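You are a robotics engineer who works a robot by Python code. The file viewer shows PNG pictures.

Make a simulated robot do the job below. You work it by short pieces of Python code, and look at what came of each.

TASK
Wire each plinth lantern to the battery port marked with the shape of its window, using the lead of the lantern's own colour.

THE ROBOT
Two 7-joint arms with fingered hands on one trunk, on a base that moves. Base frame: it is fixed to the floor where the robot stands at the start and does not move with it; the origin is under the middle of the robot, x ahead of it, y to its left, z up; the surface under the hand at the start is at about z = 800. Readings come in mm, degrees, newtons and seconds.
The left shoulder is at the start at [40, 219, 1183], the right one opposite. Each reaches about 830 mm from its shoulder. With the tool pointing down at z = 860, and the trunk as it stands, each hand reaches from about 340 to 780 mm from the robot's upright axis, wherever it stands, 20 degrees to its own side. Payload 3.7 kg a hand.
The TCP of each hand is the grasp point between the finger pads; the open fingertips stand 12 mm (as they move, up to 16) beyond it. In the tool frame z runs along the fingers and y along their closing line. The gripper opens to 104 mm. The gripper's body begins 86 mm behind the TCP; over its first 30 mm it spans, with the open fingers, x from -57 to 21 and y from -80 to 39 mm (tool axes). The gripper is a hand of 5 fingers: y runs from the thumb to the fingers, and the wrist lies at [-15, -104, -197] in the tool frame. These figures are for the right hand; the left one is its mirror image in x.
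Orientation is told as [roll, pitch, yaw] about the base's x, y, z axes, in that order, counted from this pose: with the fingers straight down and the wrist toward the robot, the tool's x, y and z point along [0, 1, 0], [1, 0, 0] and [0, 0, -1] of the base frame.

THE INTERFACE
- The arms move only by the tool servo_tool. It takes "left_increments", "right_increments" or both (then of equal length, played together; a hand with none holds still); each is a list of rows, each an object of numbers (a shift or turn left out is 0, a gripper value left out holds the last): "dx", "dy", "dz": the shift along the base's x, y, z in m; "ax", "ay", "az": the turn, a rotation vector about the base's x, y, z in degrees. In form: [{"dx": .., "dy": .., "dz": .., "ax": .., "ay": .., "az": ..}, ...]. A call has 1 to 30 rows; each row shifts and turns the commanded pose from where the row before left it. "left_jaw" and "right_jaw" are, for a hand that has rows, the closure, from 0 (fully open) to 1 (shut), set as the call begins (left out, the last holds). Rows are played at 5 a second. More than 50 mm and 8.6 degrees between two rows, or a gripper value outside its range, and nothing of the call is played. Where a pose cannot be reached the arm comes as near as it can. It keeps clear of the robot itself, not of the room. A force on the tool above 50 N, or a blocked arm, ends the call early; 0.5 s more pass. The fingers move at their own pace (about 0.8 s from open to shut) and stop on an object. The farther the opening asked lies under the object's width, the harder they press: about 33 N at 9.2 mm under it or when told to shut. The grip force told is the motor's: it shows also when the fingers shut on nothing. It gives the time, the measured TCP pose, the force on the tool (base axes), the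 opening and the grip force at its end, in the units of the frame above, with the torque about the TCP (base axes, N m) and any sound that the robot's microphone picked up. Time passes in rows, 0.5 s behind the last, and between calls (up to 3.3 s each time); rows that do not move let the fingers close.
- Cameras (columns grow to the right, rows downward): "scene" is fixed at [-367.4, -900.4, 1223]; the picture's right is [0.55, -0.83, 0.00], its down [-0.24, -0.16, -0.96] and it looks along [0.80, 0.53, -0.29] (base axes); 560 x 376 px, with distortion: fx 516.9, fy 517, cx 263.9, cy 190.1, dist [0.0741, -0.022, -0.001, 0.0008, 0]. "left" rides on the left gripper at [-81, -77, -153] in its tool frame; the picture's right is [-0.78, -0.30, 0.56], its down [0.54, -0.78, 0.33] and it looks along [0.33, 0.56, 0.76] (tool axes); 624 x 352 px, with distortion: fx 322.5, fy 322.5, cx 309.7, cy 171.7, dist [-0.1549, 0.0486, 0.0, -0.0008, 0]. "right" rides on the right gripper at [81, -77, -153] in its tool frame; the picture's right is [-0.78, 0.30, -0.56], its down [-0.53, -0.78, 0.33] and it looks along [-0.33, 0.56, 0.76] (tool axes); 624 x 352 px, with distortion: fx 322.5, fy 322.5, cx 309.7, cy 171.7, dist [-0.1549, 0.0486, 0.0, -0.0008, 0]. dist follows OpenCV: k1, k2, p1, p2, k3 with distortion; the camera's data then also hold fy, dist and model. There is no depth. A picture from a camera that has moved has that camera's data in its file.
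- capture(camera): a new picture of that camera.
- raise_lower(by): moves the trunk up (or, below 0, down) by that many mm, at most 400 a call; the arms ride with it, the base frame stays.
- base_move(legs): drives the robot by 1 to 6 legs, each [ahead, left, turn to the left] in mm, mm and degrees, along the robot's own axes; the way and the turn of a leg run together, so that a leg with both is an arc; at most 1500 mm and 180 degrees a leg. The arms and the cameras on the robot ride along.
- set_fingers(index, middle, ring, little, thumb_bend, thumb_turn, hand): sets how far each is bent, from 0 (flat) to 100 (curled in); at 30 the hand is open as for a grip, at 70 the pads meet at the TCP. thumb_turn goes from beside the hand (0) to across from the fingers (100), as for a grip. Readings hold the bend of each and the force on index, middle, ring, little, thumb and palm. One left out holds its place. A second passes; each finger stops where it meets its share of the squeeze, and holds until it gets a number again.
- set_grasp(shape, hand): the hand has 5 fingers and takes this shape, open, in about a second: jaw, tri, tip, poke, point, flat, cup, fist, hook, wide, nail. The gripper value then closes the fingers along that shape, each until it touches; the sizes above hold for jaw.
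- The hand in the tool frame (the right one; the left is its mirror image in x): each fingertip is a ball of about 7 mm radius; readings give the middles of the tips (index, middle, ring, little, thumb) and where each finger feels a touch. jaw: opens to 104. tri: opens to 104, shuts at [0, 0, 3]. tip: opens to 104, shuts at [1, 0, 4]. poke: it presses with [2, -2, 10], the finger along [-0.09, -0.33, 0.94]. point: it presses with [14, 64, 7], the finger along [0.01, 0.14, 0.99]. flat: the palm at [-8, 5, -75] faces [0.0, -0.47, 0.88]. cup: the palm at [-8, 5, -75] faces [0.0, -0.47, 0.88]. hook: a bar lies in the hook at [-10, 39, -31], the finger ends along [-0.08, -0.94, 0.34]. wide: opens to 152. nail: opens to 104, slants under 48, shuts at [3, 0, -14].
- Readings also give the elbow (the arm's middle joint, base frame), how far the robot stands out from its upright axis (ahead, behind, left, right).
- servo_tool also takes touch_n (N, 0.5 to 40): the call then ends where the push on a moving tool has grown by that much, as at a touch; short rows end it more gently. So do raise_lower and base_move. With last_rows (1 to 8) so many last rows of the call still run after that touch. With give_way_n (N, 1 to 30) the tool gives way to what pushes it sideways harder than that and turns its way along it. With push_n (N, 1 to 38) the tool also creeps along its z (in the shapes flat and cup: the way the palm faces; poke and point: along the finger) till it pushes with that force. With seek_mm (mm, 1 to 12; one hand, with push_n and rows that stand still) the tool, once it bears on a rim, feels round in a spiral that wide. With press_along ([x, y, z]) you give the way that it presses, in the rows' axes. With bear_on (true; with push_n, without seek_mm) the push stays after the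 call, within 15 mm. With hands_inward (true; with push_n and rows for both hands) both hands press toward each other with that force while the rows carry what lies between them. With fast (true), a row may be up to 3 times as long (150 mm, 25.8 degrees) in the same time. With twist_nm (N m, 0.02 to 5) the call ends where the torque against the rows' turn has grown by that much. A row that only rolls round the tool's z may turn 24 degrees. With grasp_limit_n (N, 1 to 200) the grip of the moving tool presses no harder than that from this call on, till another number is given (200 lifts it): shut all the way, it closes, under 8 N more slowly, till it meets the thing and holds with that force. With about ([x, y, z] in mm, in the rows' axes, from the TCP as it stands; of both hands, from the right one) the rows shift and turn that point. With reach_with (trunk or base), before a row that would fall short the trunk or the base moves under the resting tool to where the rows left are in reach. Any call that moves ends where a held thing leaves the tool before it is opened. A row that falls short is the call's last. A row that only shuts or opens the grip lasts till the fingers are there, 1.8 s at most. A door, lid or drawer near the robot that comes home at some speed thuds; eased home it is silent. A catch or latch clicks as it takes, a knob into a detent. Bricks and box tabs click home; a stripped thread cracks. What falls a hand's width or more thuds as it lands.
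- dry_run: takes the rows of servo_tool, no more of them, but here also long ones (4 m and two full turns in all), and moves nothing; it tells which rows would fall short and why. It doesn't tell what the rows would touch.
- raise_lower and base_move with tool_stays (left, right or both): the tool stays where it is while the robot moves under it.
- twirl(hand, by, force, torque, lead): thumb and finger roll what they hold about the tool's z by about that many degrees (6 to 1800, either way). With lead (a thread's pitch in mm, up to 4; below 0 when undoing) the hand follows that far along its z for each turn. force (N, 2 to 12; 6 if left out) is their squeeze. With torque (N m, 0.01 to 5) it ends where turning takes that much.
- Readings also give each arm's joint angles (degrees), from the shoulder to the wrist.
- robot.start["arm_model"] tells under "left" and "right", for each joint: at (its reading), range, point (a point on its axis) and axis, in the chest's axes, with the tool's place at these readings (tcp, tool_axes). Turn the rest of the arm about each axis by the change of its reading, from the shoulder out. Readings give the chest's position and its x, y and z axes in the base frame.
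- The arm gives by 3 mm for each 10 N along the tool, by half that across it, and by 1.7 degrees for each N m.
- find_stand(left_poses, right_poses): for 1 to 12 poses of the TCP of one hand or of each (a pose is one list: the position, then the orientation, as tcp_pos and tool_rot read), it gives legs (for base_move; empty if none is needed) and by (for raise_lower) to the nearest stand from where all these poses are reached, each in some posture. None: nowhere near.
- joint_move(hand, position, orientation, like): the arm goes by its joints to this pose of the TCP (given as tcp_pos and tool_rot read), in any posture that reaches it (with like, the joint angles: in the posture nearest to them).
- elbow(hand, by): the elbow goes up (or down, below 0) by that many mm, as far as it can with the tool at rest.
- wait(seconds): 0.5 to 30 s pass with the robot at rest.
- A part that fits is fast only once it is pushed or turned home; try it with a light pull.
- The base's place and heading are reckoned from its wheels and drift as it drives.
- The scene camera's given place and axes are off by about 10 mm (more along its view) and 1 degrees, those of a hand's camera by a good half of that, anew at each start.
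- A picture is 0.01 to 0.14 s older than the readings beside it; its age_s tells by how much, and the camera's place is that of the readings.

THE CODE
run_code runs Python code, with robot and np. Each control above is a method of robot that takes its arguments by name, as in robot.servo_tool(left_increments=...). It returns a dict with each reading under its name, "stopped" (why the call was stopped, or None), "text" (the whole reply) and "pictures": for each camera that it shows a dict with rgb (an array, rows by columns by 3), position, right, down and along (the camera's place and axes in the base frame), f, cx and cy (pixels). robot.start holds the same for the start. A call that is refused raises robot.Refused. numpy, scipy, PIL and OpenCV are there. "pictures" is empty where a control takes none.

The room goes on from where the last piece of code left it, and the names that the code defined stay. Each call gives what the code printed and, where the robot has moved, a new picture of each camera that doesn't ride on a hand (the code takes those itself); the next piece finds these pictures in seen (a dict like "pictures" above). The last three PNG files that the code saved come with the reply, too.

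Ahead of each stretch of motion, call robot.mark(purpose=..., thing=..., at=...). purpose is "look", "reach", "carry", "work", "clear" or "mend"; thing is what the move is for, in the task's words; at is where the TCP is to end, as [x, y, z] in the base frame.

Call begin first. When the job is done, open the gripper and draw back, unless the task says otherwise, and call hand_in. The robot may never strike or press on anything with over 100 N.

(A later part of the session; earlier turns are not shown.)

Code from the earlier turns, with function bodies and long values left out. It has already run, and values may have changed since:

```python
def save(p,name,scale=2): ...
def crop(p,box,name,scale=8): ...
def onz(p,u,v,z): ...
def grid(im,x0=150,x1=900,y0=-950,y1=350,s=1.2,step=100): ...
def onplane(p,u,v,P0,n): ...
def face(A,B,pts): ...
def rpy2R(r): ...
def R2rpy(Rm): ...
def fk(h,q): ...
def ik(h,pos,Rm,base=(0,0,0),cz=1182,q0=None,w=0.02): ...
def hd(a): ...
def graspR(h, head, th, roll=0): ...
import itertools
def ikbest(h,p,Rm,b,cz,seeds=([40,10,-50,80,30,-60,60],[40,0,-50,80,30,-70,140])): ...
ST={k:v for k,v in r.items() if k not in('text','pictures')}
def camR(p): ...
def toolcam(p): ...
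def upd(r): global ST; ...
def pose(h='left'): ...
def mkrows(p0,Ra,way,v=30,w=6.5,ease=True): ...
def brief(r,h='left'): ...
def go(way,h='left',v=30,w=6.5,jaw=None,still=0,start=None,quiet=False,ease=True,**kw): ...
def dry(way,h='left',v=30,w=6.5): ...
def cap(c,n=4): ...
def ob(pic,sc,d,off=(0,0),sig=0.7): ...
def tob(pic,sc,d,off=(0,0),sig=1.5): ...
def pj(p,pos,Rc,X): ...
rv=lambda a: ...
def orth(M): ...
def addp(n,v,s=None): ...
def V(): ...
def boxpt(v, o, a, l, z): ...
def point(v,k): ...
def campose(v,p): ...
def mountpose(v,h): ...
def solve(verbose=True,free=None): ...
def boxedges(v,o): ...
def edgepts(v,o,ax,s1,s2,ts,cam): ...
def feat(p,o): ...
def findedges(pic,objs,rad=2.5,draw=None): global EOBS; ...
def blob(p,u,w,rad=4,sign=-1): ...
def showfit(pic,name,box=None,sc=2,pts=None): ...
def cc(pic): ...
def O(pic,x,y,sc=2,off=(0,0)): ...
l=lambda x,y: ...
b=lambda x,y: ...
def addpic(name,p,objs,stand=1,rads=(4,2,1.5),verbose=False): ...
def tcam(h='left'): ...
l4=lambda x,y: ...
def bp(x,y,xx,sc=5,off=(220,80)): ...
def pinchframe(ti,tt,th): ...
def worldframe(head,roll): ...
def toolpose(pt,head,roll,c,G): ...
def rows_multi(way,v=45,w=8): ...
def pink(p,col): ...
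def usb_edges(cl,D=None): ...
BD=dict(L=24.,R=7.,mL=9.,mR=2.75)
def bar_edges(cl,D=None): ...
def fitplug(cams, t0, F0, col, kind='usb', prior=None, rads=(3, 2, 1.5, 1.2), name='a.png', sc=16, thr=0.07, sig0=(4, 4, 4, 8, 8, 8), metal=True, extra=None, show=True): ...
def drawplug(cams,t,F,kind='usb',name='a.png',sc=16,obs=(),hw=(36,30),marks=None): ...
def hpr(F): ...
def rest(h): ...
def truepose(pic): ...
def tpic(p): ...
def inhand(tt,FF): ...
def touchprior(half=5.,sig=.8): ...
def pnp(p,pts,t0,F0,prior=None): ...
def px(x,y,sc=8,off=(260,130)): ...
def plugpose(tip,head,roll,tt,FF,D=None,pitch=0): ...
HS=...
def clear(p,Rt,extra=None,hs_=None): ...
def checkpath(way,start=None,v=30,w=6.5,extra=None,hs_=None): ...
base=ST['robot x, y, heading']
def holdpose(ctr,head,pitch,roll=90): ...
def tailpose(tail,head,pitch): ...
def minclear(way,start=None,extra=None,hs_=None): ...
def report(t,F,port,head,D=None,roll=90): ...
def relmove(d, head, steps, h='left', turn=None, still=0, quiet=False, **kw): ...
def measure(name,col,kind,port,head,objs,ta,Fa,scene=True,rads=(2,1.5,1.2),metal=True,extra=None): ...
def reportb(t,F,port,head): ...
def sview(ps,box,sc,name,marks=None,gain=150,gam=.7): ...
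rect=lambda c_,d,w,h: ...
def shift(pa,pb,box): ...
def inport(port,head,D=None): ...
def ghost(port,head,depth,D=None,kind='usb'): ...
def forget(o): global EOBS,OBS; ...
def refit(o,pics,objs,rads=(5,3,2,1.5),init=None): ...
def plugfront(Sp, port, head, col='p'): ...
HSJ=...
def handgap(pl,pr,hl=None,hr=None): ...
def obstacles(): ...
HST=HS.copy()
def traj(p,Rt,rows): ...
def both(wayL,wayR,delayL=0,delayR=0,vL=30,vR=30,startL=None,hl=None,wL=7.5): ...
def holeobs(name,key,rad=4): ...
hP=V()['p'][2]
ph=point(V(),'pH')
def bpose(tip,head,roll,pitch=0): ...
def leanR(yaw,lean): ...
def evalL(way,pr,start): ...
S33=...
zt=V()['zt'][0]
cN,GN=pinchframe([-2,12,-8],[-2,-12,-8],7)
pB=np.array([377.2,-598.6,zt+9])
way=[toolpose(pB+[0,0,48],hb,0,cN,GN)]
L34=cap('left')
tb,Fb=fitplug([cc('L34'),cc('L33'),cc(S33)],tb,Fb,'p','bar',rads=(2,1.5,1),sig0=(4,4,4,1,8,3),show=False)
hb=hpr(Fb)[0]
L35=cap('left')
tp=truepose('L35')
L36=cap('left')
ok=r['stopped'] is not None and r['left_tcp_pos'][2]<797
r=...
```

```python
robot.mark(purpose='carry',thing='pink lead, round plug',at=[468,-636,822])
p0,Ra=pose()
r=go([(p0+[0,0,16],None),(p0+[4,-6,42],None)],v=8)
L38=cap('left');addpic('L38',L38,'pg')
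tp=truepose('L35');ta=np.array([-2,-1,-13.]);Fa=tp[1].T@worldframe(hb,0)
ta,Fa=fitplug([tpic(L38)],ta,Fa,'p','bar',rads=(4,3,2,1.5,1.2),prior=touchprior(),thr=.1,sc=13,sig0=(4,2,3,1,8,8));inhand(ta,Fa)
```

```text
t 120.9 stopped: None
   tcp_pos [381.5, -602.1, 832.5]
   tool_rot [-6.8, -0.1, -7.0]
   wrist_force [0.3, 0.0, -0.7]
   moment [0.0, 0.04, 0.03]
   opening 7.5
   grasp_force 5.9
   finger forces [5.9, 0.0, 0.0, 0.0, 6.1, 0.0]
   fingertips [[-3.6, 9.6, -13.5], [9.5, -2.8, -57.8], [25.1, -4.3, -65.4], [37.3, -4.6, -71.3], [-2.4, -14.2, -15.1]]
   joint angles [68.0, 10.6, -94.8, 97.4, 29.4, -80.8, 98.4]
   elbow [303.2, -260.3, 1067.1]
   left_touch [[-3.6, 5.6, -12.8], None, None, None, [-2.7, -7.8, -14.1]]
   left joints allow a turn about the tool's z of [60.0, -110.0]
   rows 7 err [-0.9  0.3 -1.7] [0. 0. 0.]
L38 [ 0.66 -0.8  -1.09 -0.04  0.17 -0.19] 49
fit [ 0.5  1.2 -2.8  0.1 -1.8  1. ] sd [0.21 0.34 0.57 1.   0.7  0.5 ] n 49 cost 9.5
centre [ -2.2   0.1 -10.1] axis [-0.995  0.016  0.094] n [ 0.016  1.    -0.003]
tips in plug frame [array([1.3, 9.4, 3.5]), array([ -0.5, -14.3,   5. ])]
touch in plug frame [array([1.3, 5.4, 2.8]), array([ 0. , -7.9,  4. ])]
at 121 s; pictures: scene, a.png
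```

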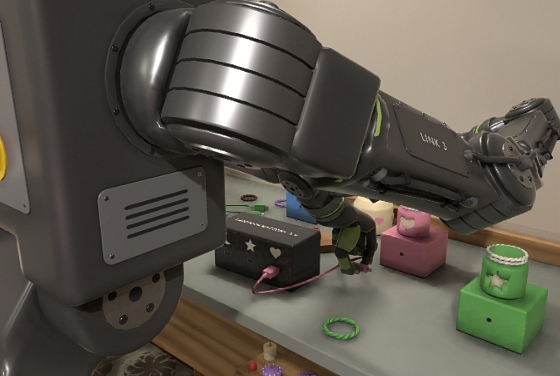

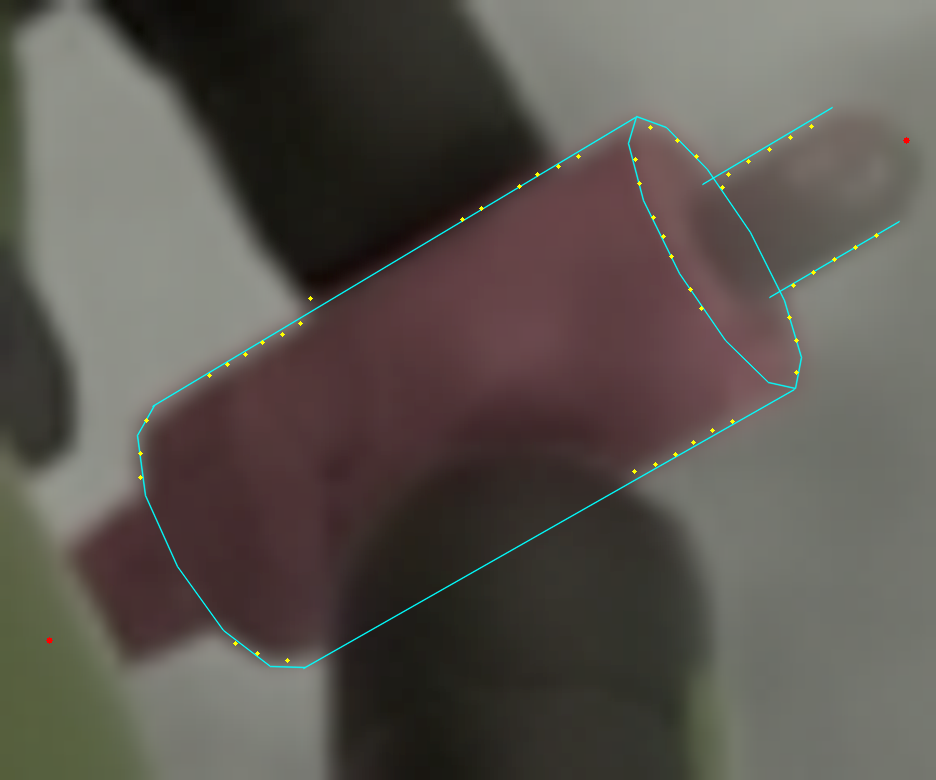

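```python
BD.update(L=25.,R=6.5,mL=9.5)
def barprior(sig=.6):
    m=(np.array(ST['left_touch'][0])+np.array(ST['left_touch'][4]))/2
    return lambda t,F:[(m-t)@F[:,1]/sig,(m-t)@F[:,2]/1.0]
ta,Fa=fitplug([tpic(L38)],ta,Fa,'p','bar',rads=(2,1.5,1.2),prior=barprior(),thr=.1,sig0=(4,2,3,1,8,8),show=False);inhand(ta,Fa)
HSN=HS.copy();HSN[:8]=[[-3.6,9.6,-13.5,7],[-5,25,-22,9],[-8,38,-44,10],[-11,22,-75,13],[-2.4,-14.2,-15,8],[-4,-35,-22,11],[-5,-38,-52,13],[-6,-34,-75,18]]
HST_=HST;HST=HSN
tp=truepose('L38');pr=pose('right')
for fr in(45,50,55):
    wayL=[bpose([398,-622,858],-72,10),bpose([425,-618,862],-42,fr-18),bpose([462,-632,846],-18,fr-3),bpose(ph-12*hd(hP)+[0,0,.5],hP,fr)]
    print(fr,evalL(wayL,pr,tp),[(round(d,1),nm,k) for d,nm,k in clear(*bpose(ph+9.5*hd(hP),hP,fr),hs_=HSN)[:3]])
    if fr==50: keep=wayL
_=dry(keep)
```

```text
fit [ 0.9 -1.2  2.2  0.   0.2  0.1] sd [0.19 0.28 0.47 1.   0.7  0.51] n 49 cost 9.0
centre [ -3.3  -1.1 -12.2] axis [-0.995  0.019  0.097] n [ 0.018  1.    -0.004]
tips in plug frame [array([ 0.4, 10.7,  1.3]), array([ -1.4, -13.1,   2.8])]
touch in plug frame [array([0.4, 6.7, 0.6]), array([-0.9, -6.7,  1.9])]
45 (-20, {'b': 16, 'table': 13, 'p': 22, 'pjar': 28}) [(np.float64(1.5), 'p', 2), (np.float64(6.5), 'pjar', 7), (np.float64(12.5), 'table', 1)]
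50 (-10, {'b': 11, 'table': 11, 'p': 22, 'pjar': 28}) [(np.float64(1.2), 'p', 2), (np.float64(6.5), 'pjar', 7), (np.float64(10.4), 'table', 1)]
55 (-3, {'b': 6, 'table': 9, 'p': 22, 'pjar': 28}) [(np.float64(0.8), 'p', 2), (np.float64(6.8), 'pjar', 7), (np.float64(8.3), 'table', 1)]
17 every row is in reach
left fingertips at the last pose, as now bent (base frame): [[464.0, -625.0, 825.0], [452.0, -598.0, 862.0], [437.0, -590.0, 866.0], [425.0, -586.0, 869.0], [461.0, -639.0, 844.0]]
at 121 s; pictures: scene
```

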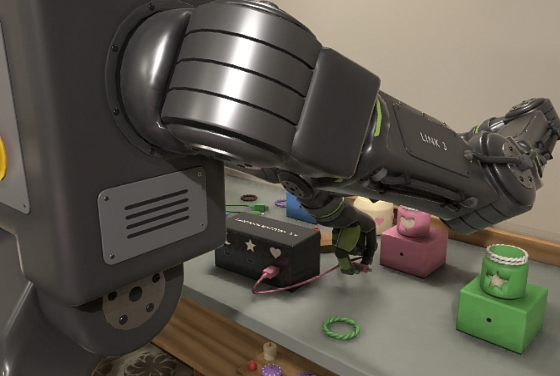

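```python
T_=traj(*tp,mkrows(*tp,keep,25,7)[0]);print([handgap(a_,pr,HSN) for a_ in T_])
for fr in(50,55,60):
    f_=bpose(ph+9.5*hd(hP),hP,fr);print(fr,'final',handgap(f_,pr,HSN),(f_[0]+f_[1]@[-81,-77,-153]).round())
best=[]
for x1,y1,z1,r1,x2,y2,z2,r2 in itertools.product([385],[-605],[865,880],[10,25],[400,420],[-585,-605],[865,885],[45,55]):
    wayL=[bpose([x1,y1,z1],-70,r1),bpose([x2,y2,z2],-35,r2),bpose([455,-622,850],-14,54),bpose(ph-12*hd(hP)+[0,0,.5],hP,53)]
    g,cl=evalL(wayL,pr,tp);best.append((min(g,cl.get('b',30)*2),g,cl,(x1,y1,z1,r1,x2,y2,z2,r2)))
best.sort(key=lambda x:-x[0])
for b_ in best[:8]:print(b_)
```

```text
[(91, 23, 23), (73, 23, 23), (56, 23, 23), (40, 23, 23), (29, 23, 23), (24, 23, 23), (25, 23, 23), (31, 23, 23), (28, 23, 17), (13, 23, 3), (5, 23, 3), (1, 23, 3), (-3, 23, 2), (-10, 23, 2), (-8, 23, 2), (-3, 23, 2)]
50 final (-1, 23, 11) [ 556. -584.  985.]
55 final (11, 23, 1) [ 558. -572.  979.]
60 final (22, 23, 1) [ 560. -559.  972.]
(-2, 4, {'b': -1, 'table': 10, 'p': 22, 'pjar': 28}, (385, -605, 865, 10, 400, -585, 885, 45))
(-2, 4, {'b': -1, 'table': 10, 'p': 22, 'pjar': 28}, (385, -605, 865, 10, 400, -605, 865, 45))
(-2, 4, {'b': -1, 'table': 10, 'p': 22, 'pjar': 28}, (385, -605, 865, 10, 400, -605, 885, 45))
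(-2, 4, {'b': -1, 'table': 10, 'p': 22, 'pjar': 28}, (385, -605, 865, 10, 400, -605, 885, 55))
(-2, 4, {'b': -1, 'table': 10, 'p': 22, 'pjar': 28}, (385, -605, 865, 10, 420, -605, 885, 45))
(-2, 4, {'b': -1, 'table': 10, 'p': 22, 'pjar': 28}, (385, -605, 865, 10, 420, -605, 885, 55))
(-2, 4, {'b': -1, 'table': 10, 'p': 22, 'pjar': 28}, (385, -605, 865, 25, 400, -605, 865, 45))
(-2, 4, {'b': -1, 'table': 10, 'p': 22, 'pjar': 28}, (385, -605, 865, 25, 400, -605, 885, 45))
at 121 s; pictures: none, as the robot has not moved
```

```python
HSJ2=HSJ.copy();HSJ2[[0,8,9,10],1]-=5;HSJ2[4,1]+=5;HSJ2[[1,5],1]*=.88;HSJ=HSJ2
Rt=leanR(72,36);prn=(np.array([524,-659,929.])-Rt@[1,-21,10],Rt)
q,e,pts=ik('right',*prn,base,1182,ST['right_joint angles']);print(e,q.round(),pts[3].round(),(prn[0]+Rt@[81,-77,-153]).round(),[(round(d),nm,k) for d,nm,k in clear(*prn,hs_=HSJ)[:4]])
for fr in(48,52):
    wayL=[bpose([392,-615,858],-72,10),bpose([420,-612,866],-40,fr-16),bpose([460,-630,848],-16,fr-1),bpose(ph-12*hd(hP)+[0,0,.5],hP,fr)]
    print(fr,evalL(wayL,prn,tp),handgap(bpose(ph+9.5*hd(hP),hP,fr),prn,HSN))
fr=50;wayL=[bpose([392,-615,858],-72,10),bpose([420,-612,866],-40,fr-16),bpose([460,-630,848],-16,fr-1),bpose(ph-12*hd(hP)+[0,0,.5],hP,fr)]
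rl,rr=both(wayL,[(prn[0]+[0,0,2],Rt),prn],startL=tp,hl=HSN,vR=8,wL=7)
```

```text
0.0019894793515770714 [ 58.  16. -26.  42. 102. -79. -81.] [ 190. -807. 1037.] [ 404. -768. 1028.] [(6, 'pjar', 4), (68, 'p', 4), (75, 'gjar', 23), (127, 'bottle', 9)]
48 (7, {'b': 12, 'table': 12, 'p': 22, 'pjar': 28}) (14, 23, 1)
52 (14, {'b': 7, 'table': 10, 'p': 22, 'pjar': 28}) (23, 23, 1)
16 rows; hand gap [92, 76, 62, 51, 45, 46, 52, 44, 31, 22, 21, 16, 12, 13, 16, 14]
clearance {'b': (np.float64(9.2), 16, 0.75), 'table': (np.float64(10.9), 1, 0.97), 'p': (np.float64(22.0), 2, 0.97), 'pjar': (np.float64(28.0), 7, 0.97)} wrist 439 546
clearance {'pjar': (np.float64(6.0), 4, 0.8)} wrist 732 744
every row is in reach
at 121 s; pictures: scene
```

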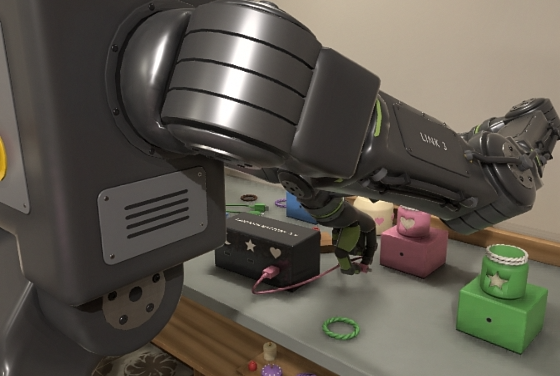

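```python
robot.mark(purpose='carry',thing='pink lead, round plug',at=wayL[-1][0].tolist())
r=upd(robot.servo_tool(left_increments=rl,right_increments=rr));brief(r);print(r['right_tcp_pos'],r['right_wrist_force'],r.get('right_touch'))
L39=cap('left');R39=cap('right');S39=cap('scene');save(L39,'left.png');save(R39,'right.png')
```

```text
t 125.5 stopped: None
   tcp_pos [459.0, -638.6, 825.0]
   tool_rot [-6.5, 49.8, 78.3]
   wrist_force [0.7, -0.4, -0.6]
   moment [-0.03, -0.01, 0.01]
   opening 7.4
   grasp_force 6.3
   finger forces [5.5, 0.0, 0.0, 0.0, 5.5, 0.1]
   fingertips [[-3.6, 9.6, -13.5], [9.5, -2.8, -57.8], [25.1, -4.3, -65.4], [37.3, -4.6, -71.3], [-2.4, -14.2, -15.1]]
   joint angles [56.5, 1.2, -61.1, 62.5, 52.0, -82.2, 142.5]
   elbow [273.2, -305.8, 1016.4]
   left_touch [[-3.0, 5.1, -12.9], None, None, None, [-3.2, -7.9, -14.2]]
   left joints allow a turn about the tool's z of [180.0, -40.0]
   right joints allow a turn about the tool's z of [200.0, -10.0]
[528.9, -647.5, 950.9] [-0.8, -0.3, 0.3] None
at 126 s; pictures: scene, left.png, right.png
```

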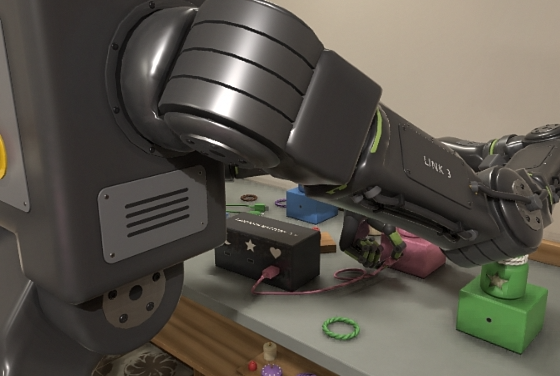

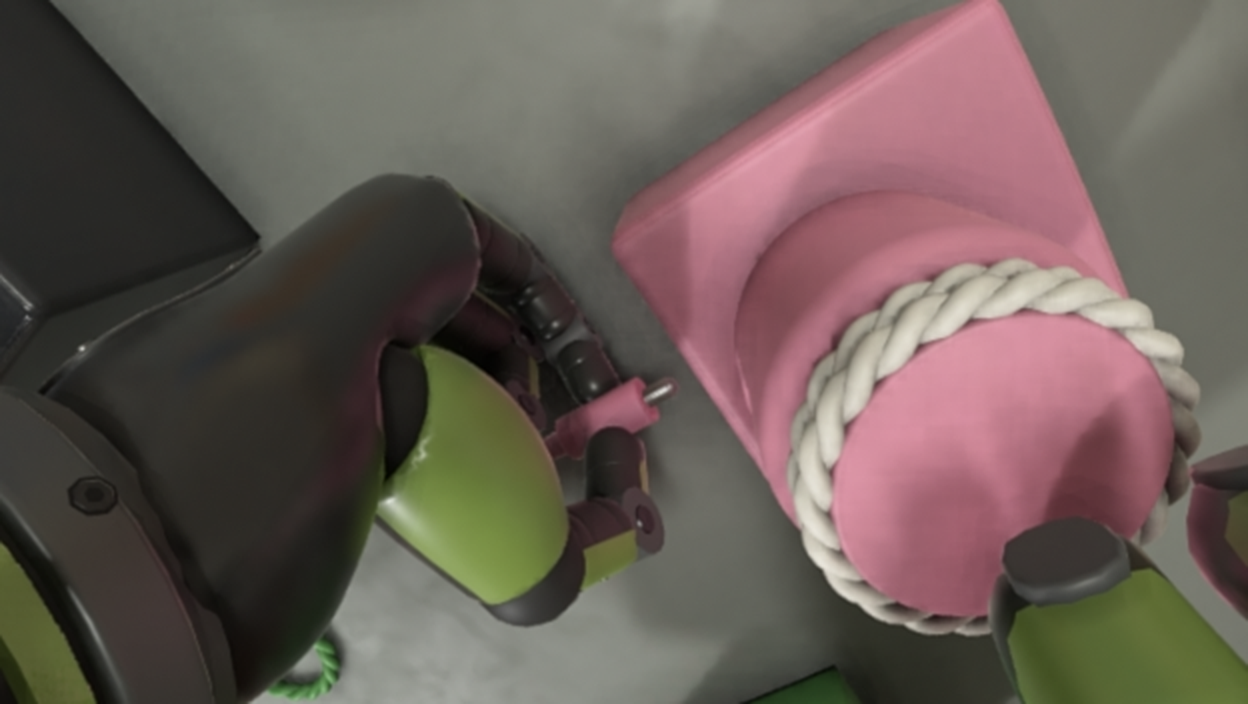

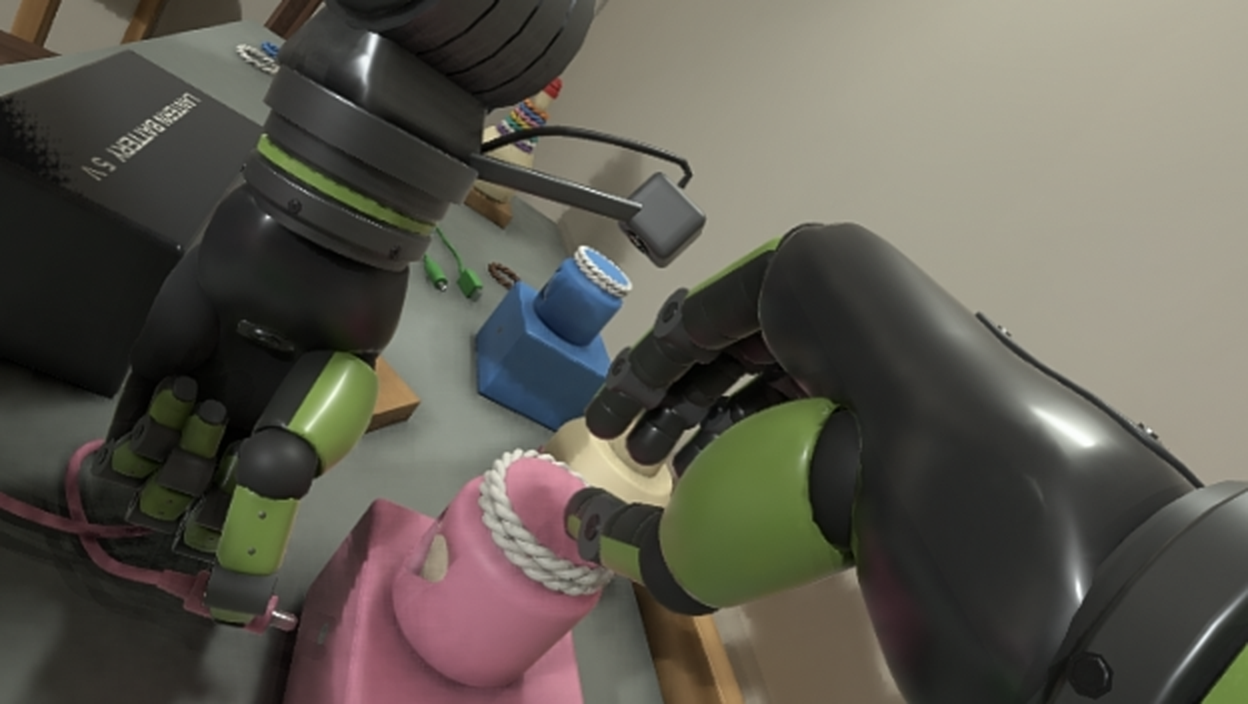

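```python
import inspect
from PIL import Image
def up2(p,name,s=2):
    im=Image.fromarray(p['rgb']);im.resize((im.width*s,im.height*s),Image.LANCZOS).save(name)
up2(L39,'a.png');up2(R39,'b.png');up2(S39,'c.png')
```

```text
at 126 s; pictures: a.png, b.png, c.png
```

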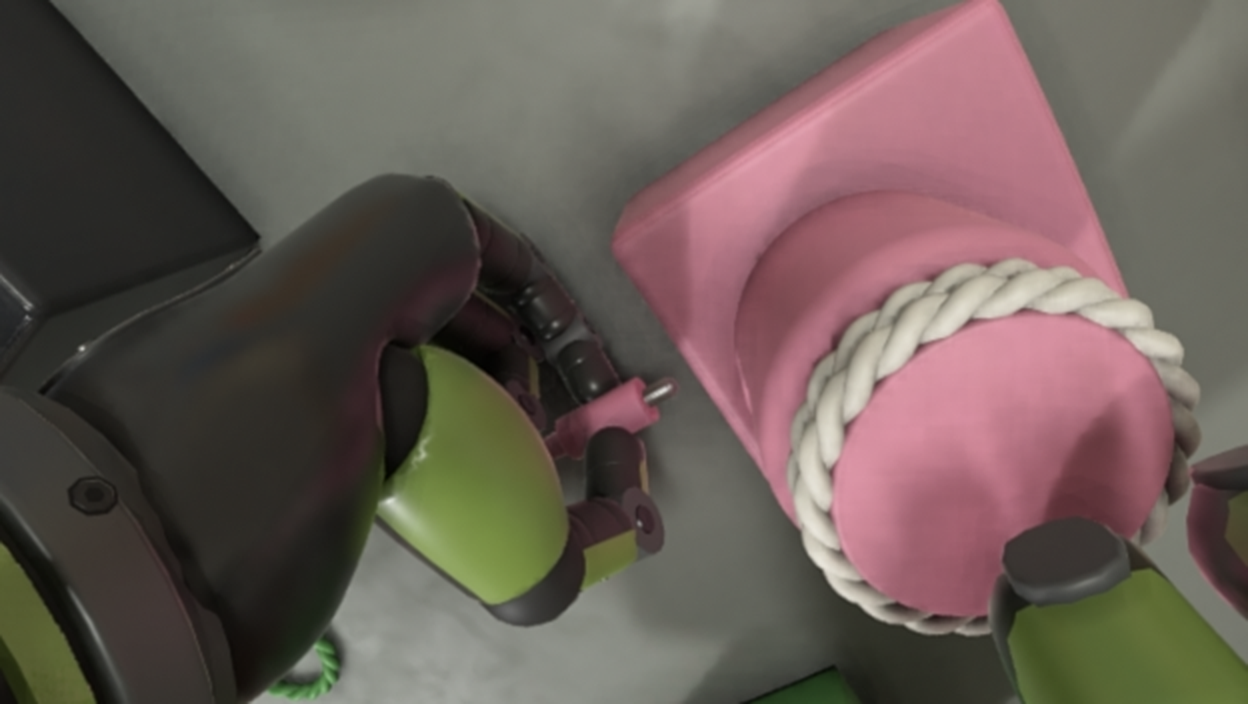

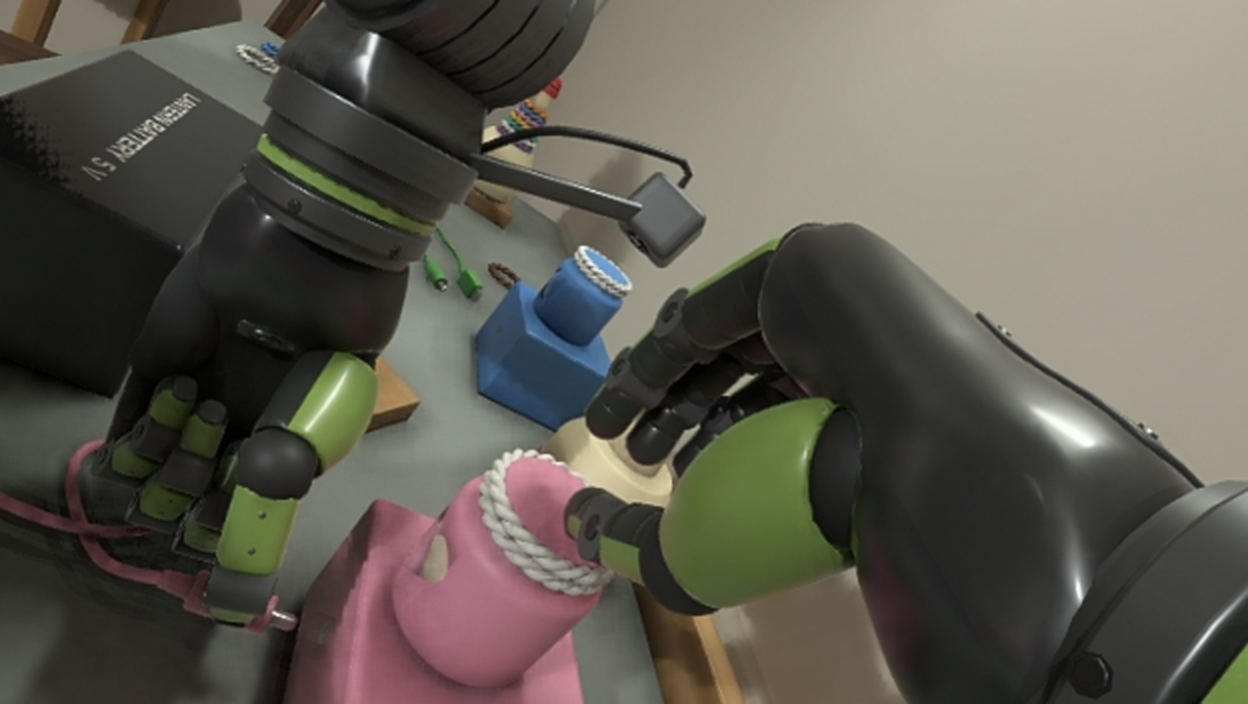

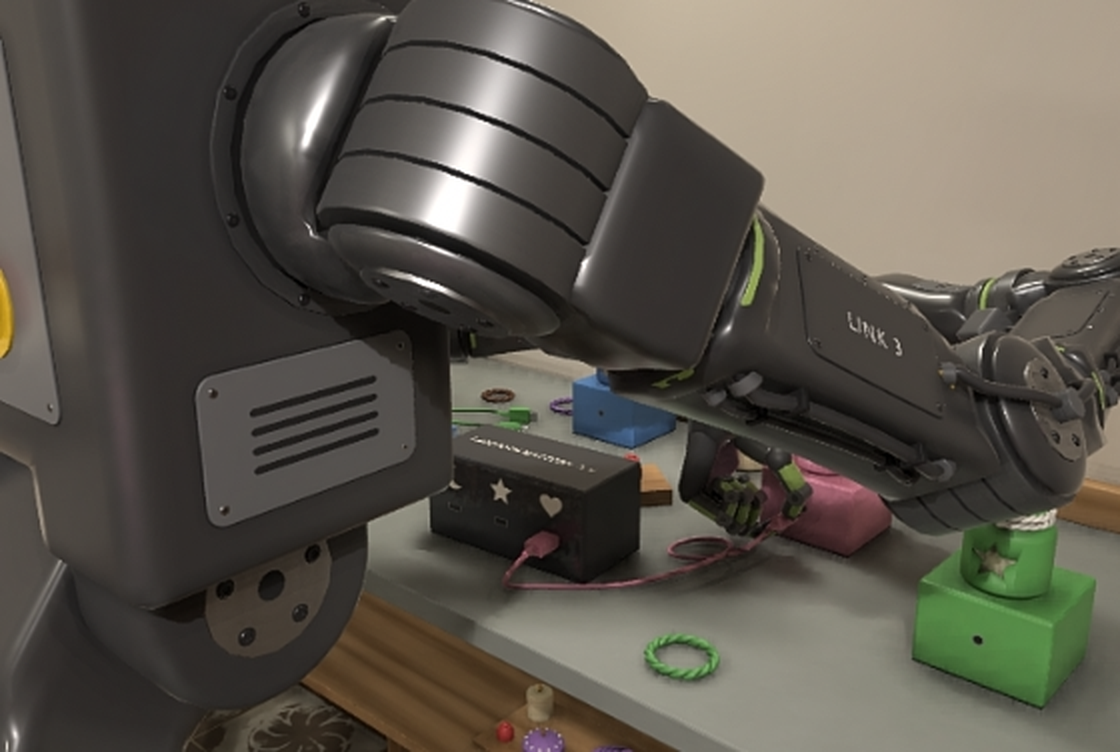

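```python
addpic('L39',L39,'pb');addpic('R39',R39,'pub')
tp=truepose('L39');print(tp[0],R2rpy(tp[1]),pose()[0])
print(ph,hP,point(V(),'pH'),V()['p'])
ta2,Fa2=fitplug([tpic(L39)],ta,Fa,'p','bar',rads=(2,1.5,1.2),prior=barprior(),thr=.1,show=True,sig0=(3,1,1,3,6,6));inhand(ta2,Fa2)
t,F=tp[0]+tp[1]@ta2,tp[1]@Fa2;reportb(t,F,ph,hP)
W_=worldframe(hP,0)
ring=lambda c,r:[c+r*(np.cos(a)*W_[:,1]+np.sin(a)*W_[:,2]) for a in np.linspace(0,6.283,16)]
tip=t+F[:,0]*(BD['L']/2+BD['mL'])
sview([R39],(100,280,190,345),12,'b.png',[ring(ph,3),ring(tip,2.7),ring(t+F[:,0]*12.5,6.5)],gain=200)
sview([R39],(100,280,190,345),12,'c.png',gain=200)
```

```text
L39 [ 1.13 -0.37 -0.54 -0.   -0.11  0.07] 60
R39 [-1.76 -4.57  1.55 -0.22 -0.09 -0.27] 82
[ 460.3 -640.4  823.8] [-6.5 50.  78.5] [ 459.  -638.6  825. ]
[ 495.7 -638.8  831.1] -10.003509922362683 [ 495.7 -638.8  831.1] [ 495.7 -638.8  -10. ]
fit [ 0.7 -1.   1.2 -0.1  1.  -2. ] sd [0.18 0.27 0.45 2.95 0.8  0.51] n 47 cost 13.9
centre [ -4.1  -2.  -13.3] axis [-0.993 -0.017  0.115] n [-0.017  1.     0.001]
tips in plug frame [array([-0.7, 11.6,  0.1]), array([ -1.7, -12.2,   1.6])]
touch in plug frame [array([-1.1,  7.1, -0.5]), array([-0.9, -5.9,  0.8])]
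tip rel port (in,left,up) [-9.81  0.5   3.28] axis yaw, pitch [-2.2  0.7]
at 126 s; pictures: a.png, b.png, c.png
```

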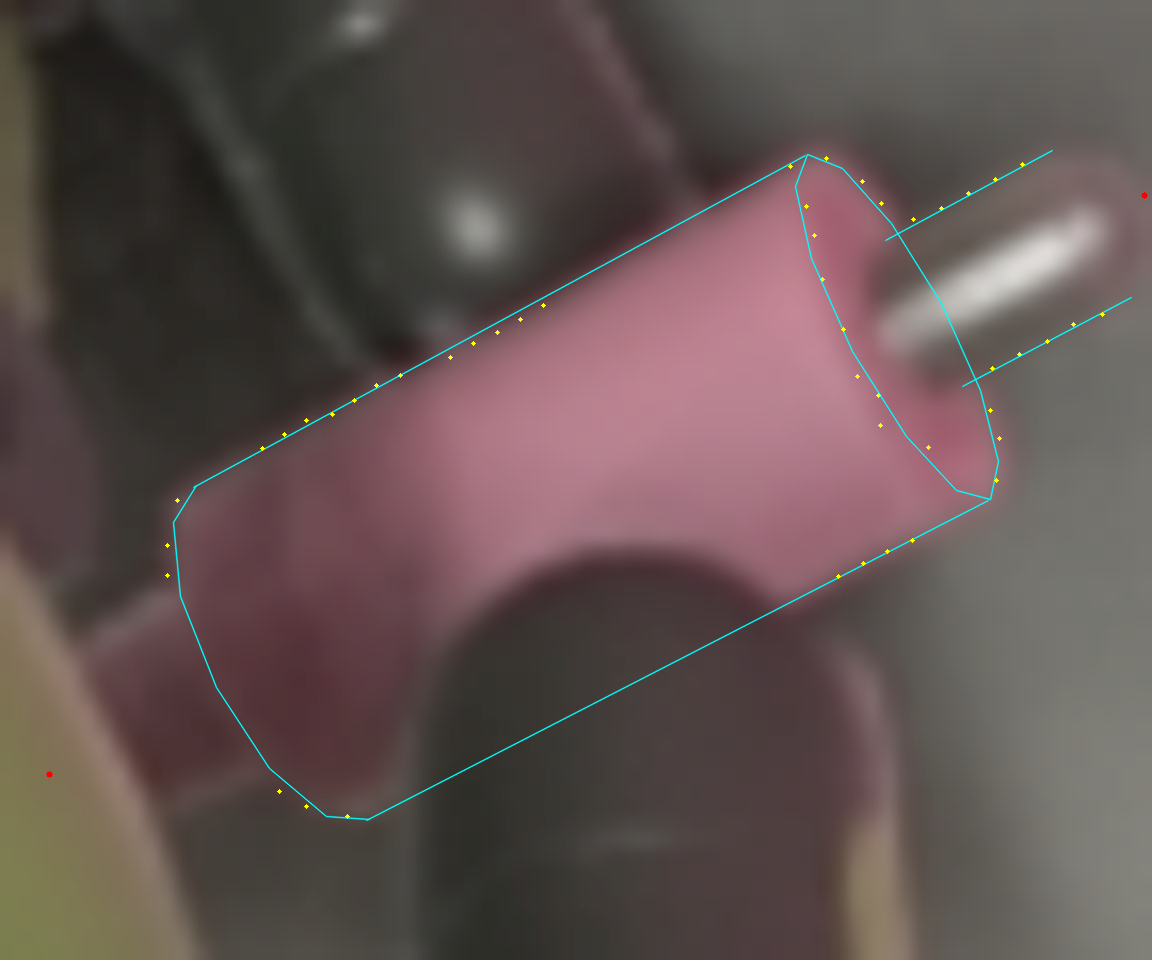

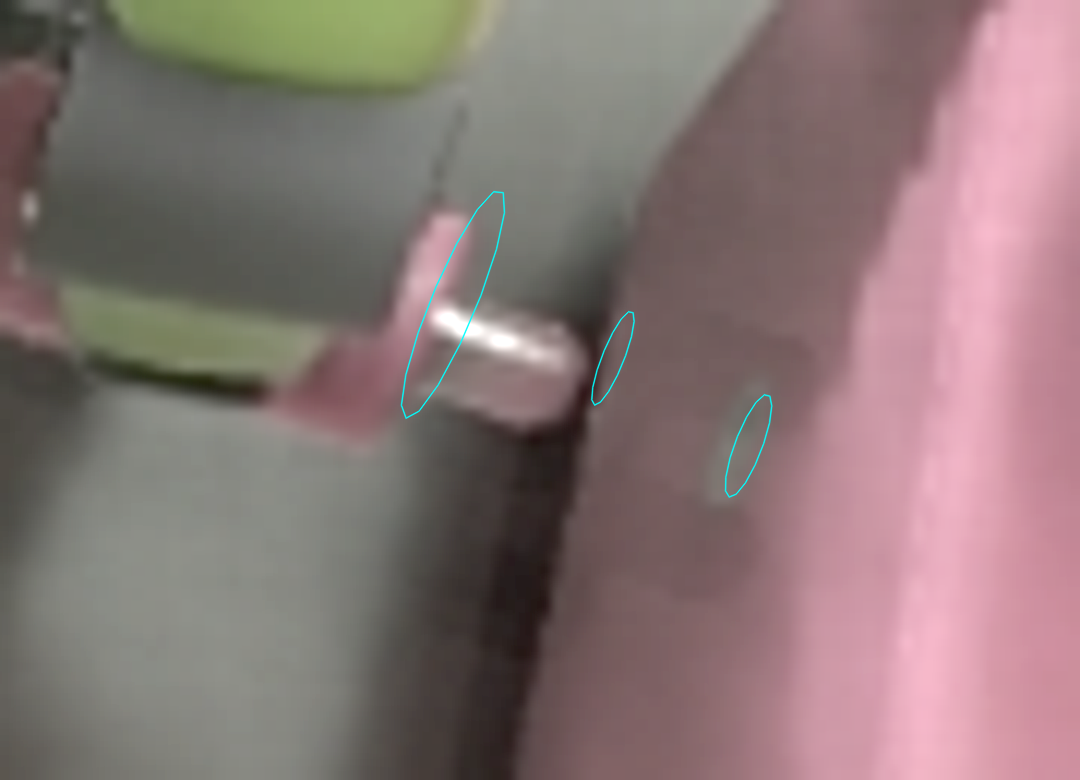

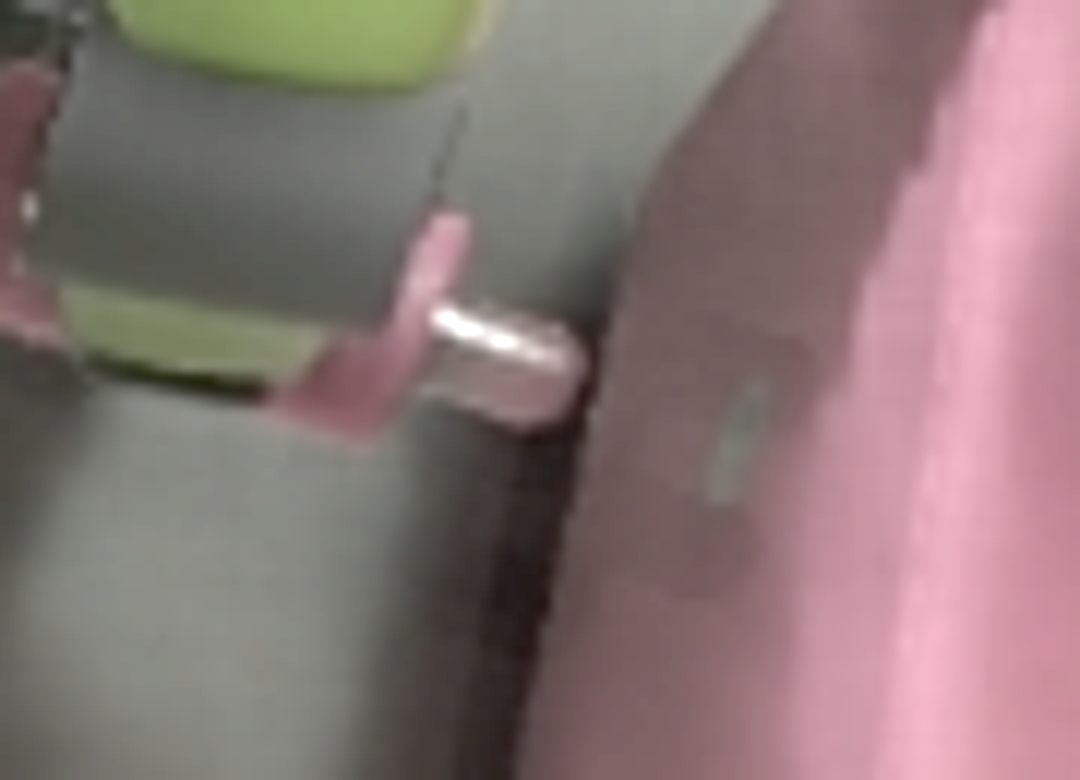

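```python
q=cc('R39');u=pj(q,q['position'],camR(q),ph)[0];hobs=np.array([100+(738+.5)/12-.5,280+(446+.5)/12-.5]);print(u,hobs,q['position'],W_.T@(q['position']-ph), W_.T@(cc('L39')['position']-ph))
q['cx']+=hobs[0]-u[0];q['cy']+=hobs[1]-u[1]
tipobs=np.array([100+(560+.5)/12-.5,280+(378+.5)/12-.5])
t2,F2=fitplug([cc('L39'),q],t,F,'p','bar',rads=(3,2,1.5,1.2),thr=.1,extra=[(1,[12.5+9.5-1.5,0,0],tipobs[0],tipobs[1],.7)]);reportb(t2,F2,ph,hP)
showfit('R39') if False else None
```

```text
[161.9 316.6] [161.  316.7] [ 404.2 -772.1 1030.4] [ -66.9 -147.2  199.3] [ 25.4  58.4 159.6]
fit [-0.6  1.2 -2.1 -0.8 -0.6 -0.6] sd [0.07 0.08 0.08 7.28 0.42 0.43] n 63 cost 14.0
tip rel port (in,left,up) [-10.37  -0.29   1.35] axis yaw, pitch [-2.   1.5]
(pic, name, box=None, sc=2, pts=None)
at 126 s; pictures: a.png
```

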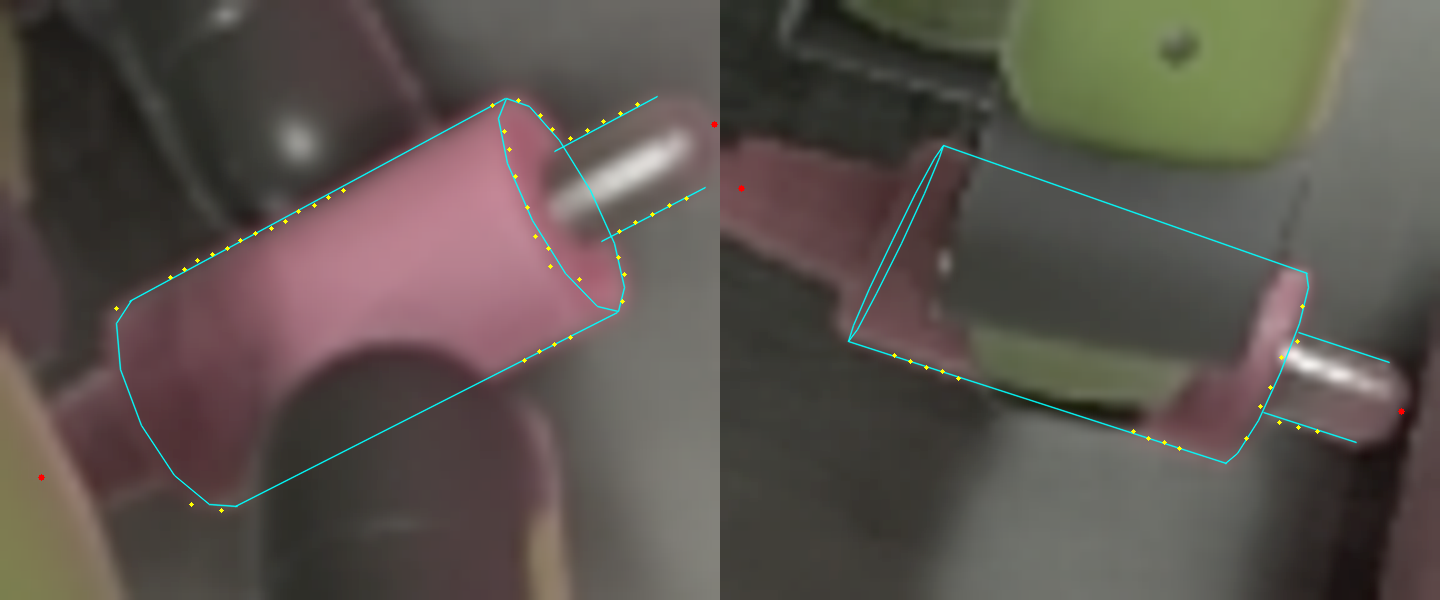

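```python
tr=truepose('R39');lid=boxpt(V(),'p',37,0,922-V()['zt'][0]);print(lid,tr[0],pose('right')[0])
for x in ST['right_fingertips']: print(W_.T@(tr[0]+tr[1]@np.array(x)-lid))
print({k:v for k,v in ST.items() if k not in('text','pictures')})
```

```text
[ 532.1 -645.2  922. ] [ 527.  -652.9  950.9] [ 528.9 -647.5  950.9]
[-7.3  6.6 34. ]
[ 8.6  4.8 34.6]
[25.4 -0.3 37.9]
[40.2 -7.2 49.1]
[ -6.  -19.1  16.9]
{'stopped': None, 'time': 125.5, 'left_tcp_pos': [459.0, -638.6, 825.0], 'left_tool_rot': [-6.5, 49.8, 78.3], 'left_wrist_force': [0.7, -0.4, -0.6], 'left_moment': [-0.03, -0.01, 0.01], 'left_opening': 7.4, 'left_grasp_force': 6.3, 'left_shape': 'nail', 'left_bend': [75.0, 100.0, 100.0, 100.0, 50.0, 100.0], 'left_finger forces': [5.5, 0.0, 0.0, 0.0, 5.5, 0.1], 'left_fingertips': [[-3.6, 9.6, -13.5], [9.5, -2.8, -57.8], [25.1, -4.3, -65.4], [37.3, -4.6, -71.3], [-2.4, -14.2, -15.1]], 'left_touch': [[-3.0, 5.1, -12.9], None, None, None, [-3.2, -7.9, -14.2]], 'left_joint angles': [56.5, 1.2, -61.1, 62.5, 52.0, -82.2, 142.5], 'left_elbow': [273.2, -305.8, 1016.4], 'right_tcp_pos': [528.9, -647.5, 950.9], 'right_tool_rot': [0.2, -35.9, 71.9], 'right_wrist_force': [-0.8, -0.3, 0.3], 'right_moment': [-0.01, 0.02, -0.01], 'right_opening': 15.4, 'right_grasp_force': 0.1, 'right_shape': 'jaw', 'right_bend': [65.0, 64.0, 64.0, 64.0, 64.0, 100.0], 'right_finger forces': [0.0, 0.0, 0.0, 0.1, 0.0, 0.0], 'right_fingertips': [[5.8, 14.6, 4.2], [-10.2, 15.4, 4.0], [-27.6, 15.2, -0.2], [-43.2, 18.0, -12.0], [0.7, -15.8, 3.4]], 'right_joint angles': [56.9, 17.1, -25.9, 45.2, 102.0, -78.9, -79.3], 'right_elbow': [184.0, -811.2, 1036.6], "left joints allow a turn about the tool's z of": [180.0, -40.0], "right joints allow a turn about the tool's z of": [200.0, -10.0], 'trunk travel left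 (down, up)': [-422.0, 50.0], 'robot x, y, heading': [-65.4, -462.2, -9.4], 'stands out': [677.0, 327.0, 285.0, 374.0], 'chest position': [-62.6, -462.5, 1185.1], 'chest axes': [[0.9866, -0.1629, -0.0034], [0.1629, 0.9866, 0.001], [0.0032, -0.0015, 1.0]]}
at 126 s; pictures: none, as the robot has not moved
```

```python
robot.mark(purpose='work',thing='pink lantern (hold it down)',at=[529,-647,944])
r=upd(robot.servo_tool(right_increments=[dict(dx=0.)]*7,push_n=14,bear_on=True,press_along=[0,0,-1]));brief(r,'right')
L40=cap('left');R40=cap('right')
addpic('L40',L40,'pb');addpic('R40',R40,'pub')
save(R40,'b.png')
q=cc('R40');print(pj(q,q['position'],camR(q),ph)[0])
sview([R40],(95,275,195,350),11,'c.png',[ring(ph,3)],gain=200)
```

```text
t 127.4 stopped: None
   tcp_pos [526.8, -649.9, 942.9]
   tool_rot [-0.2, -36.3, 72.0]
   wrist_force [-2.6, -2.9, 15.0]
   moment [-0.11, 0.09, 0.0]
   opening 15.4
   grasp_force 0.1
   finger forces [0.1, 0.0, 0.0, 0.1, 15.5, 0.0]
   fingertips [[5.8, 14.6, 4.2], [-10.2, 15.4, 4.0], [-27.6, 15.2, -0.2], [-43.2, 18.0, -12.0], [1.6, -10.6, 1.6]]
   joint angles [56.9, 16.5, -25.5, 42.7, 102.1, -79.2, -81.9]
   elbow [184.6, -804.8, 1034.0]
   left_mean force [-0.15, -0.13, -0.22]
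   left_touch [[-2.7, 5.2, -13.5], None, None, None, [-2.5, -7.9, -14.4]]
   right_mean force [-1.74, -3.84, 9.47]
   right_still pressing with 14
   right_touch [None, None, None, None, [4.4, -13.2, 10.5]]
   right joints allow a turn about the tool's z of [200.0, -10.0]
L40 [ 0.67 -0.06 -0.43 -0.05 -0.14 -0.05] 7
R40 [-1.83 -3.61  0.92 -0.19 -0.01 -0.28] 86
[167.3 307.5]
at 127 s; pictures: scene, b.png, c.png
```

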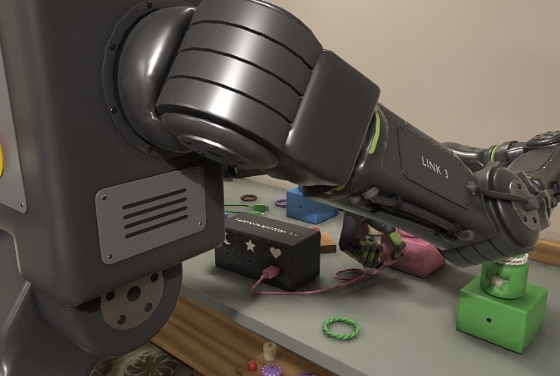

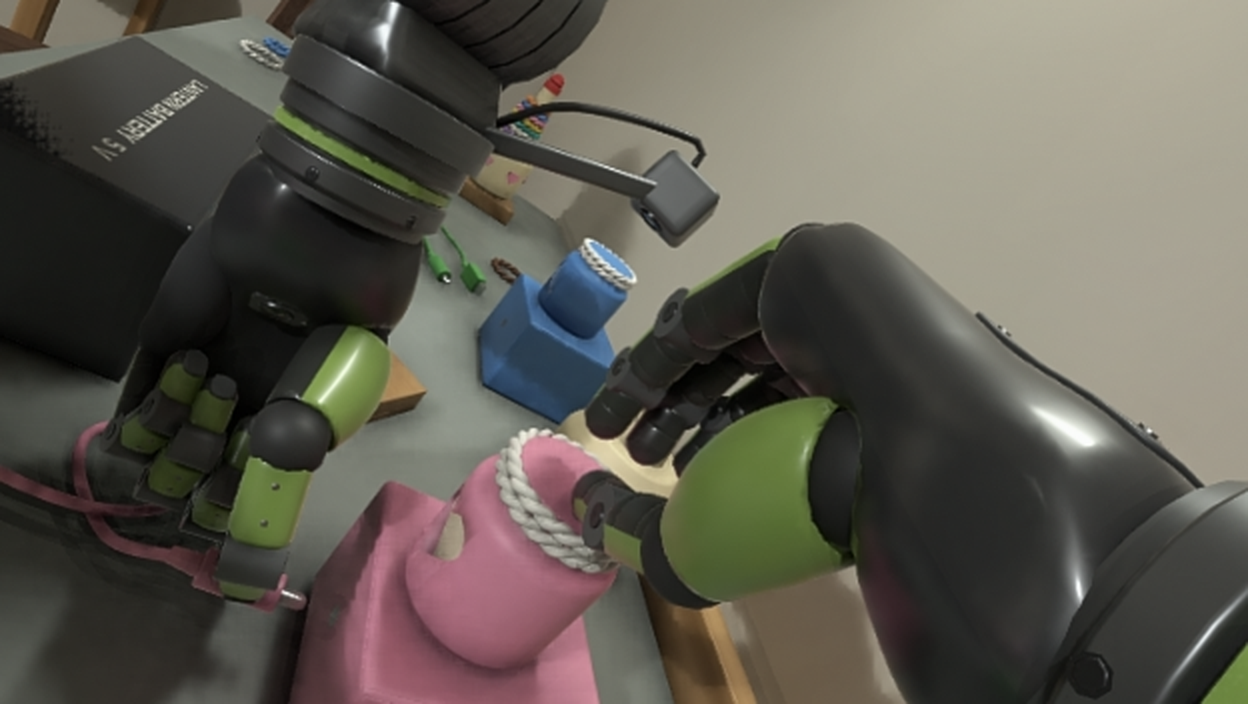

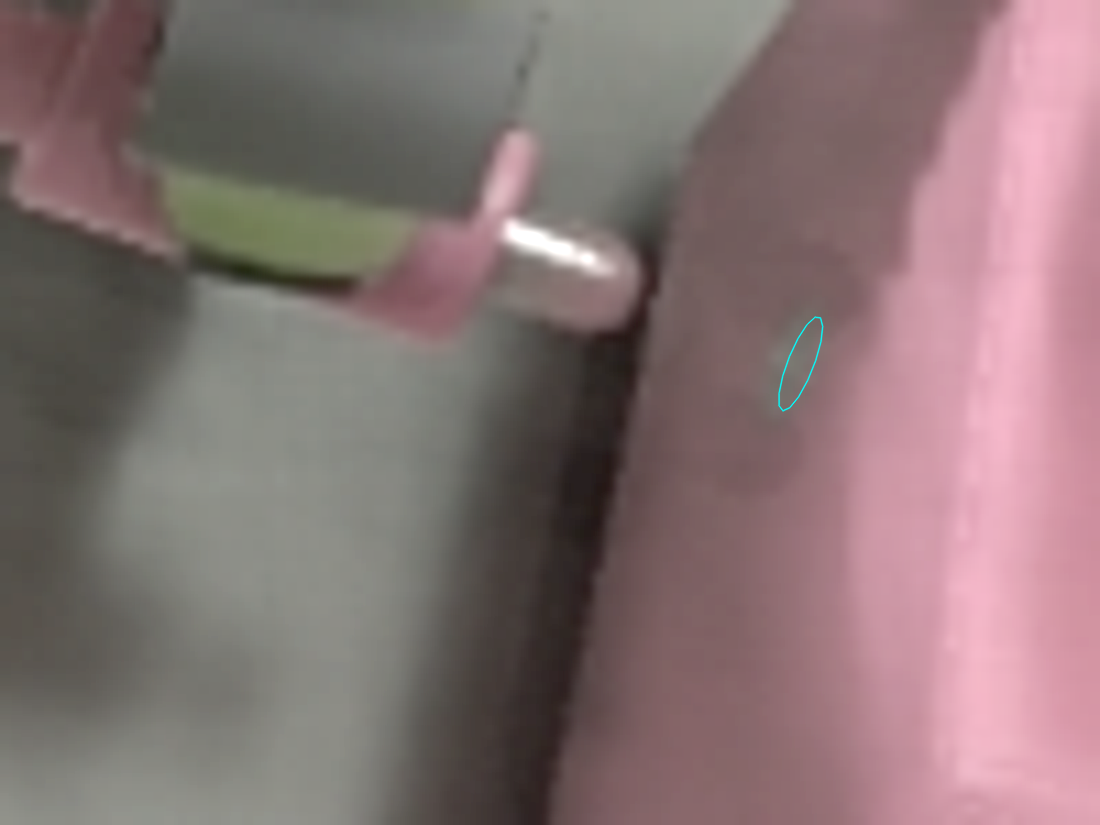

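```python
save(L40,'a.png');print(pose()[0],ST['left_tool_rot'],ST['left_fingertips'])
showfit('L40','b.png')
```

```text
[ 457.1 -638.6  825.8] [-6.8, 49.8, 78.3] [[-3.6, 9.6, -13.5], [9.5, -2.8, -57.8], [25.1, -4.3, -65.4], [37.3, -4.6, -71.3], [-2.4, -14.2, -15.1]]
at 127 s; pictures: a.png, b.png
```

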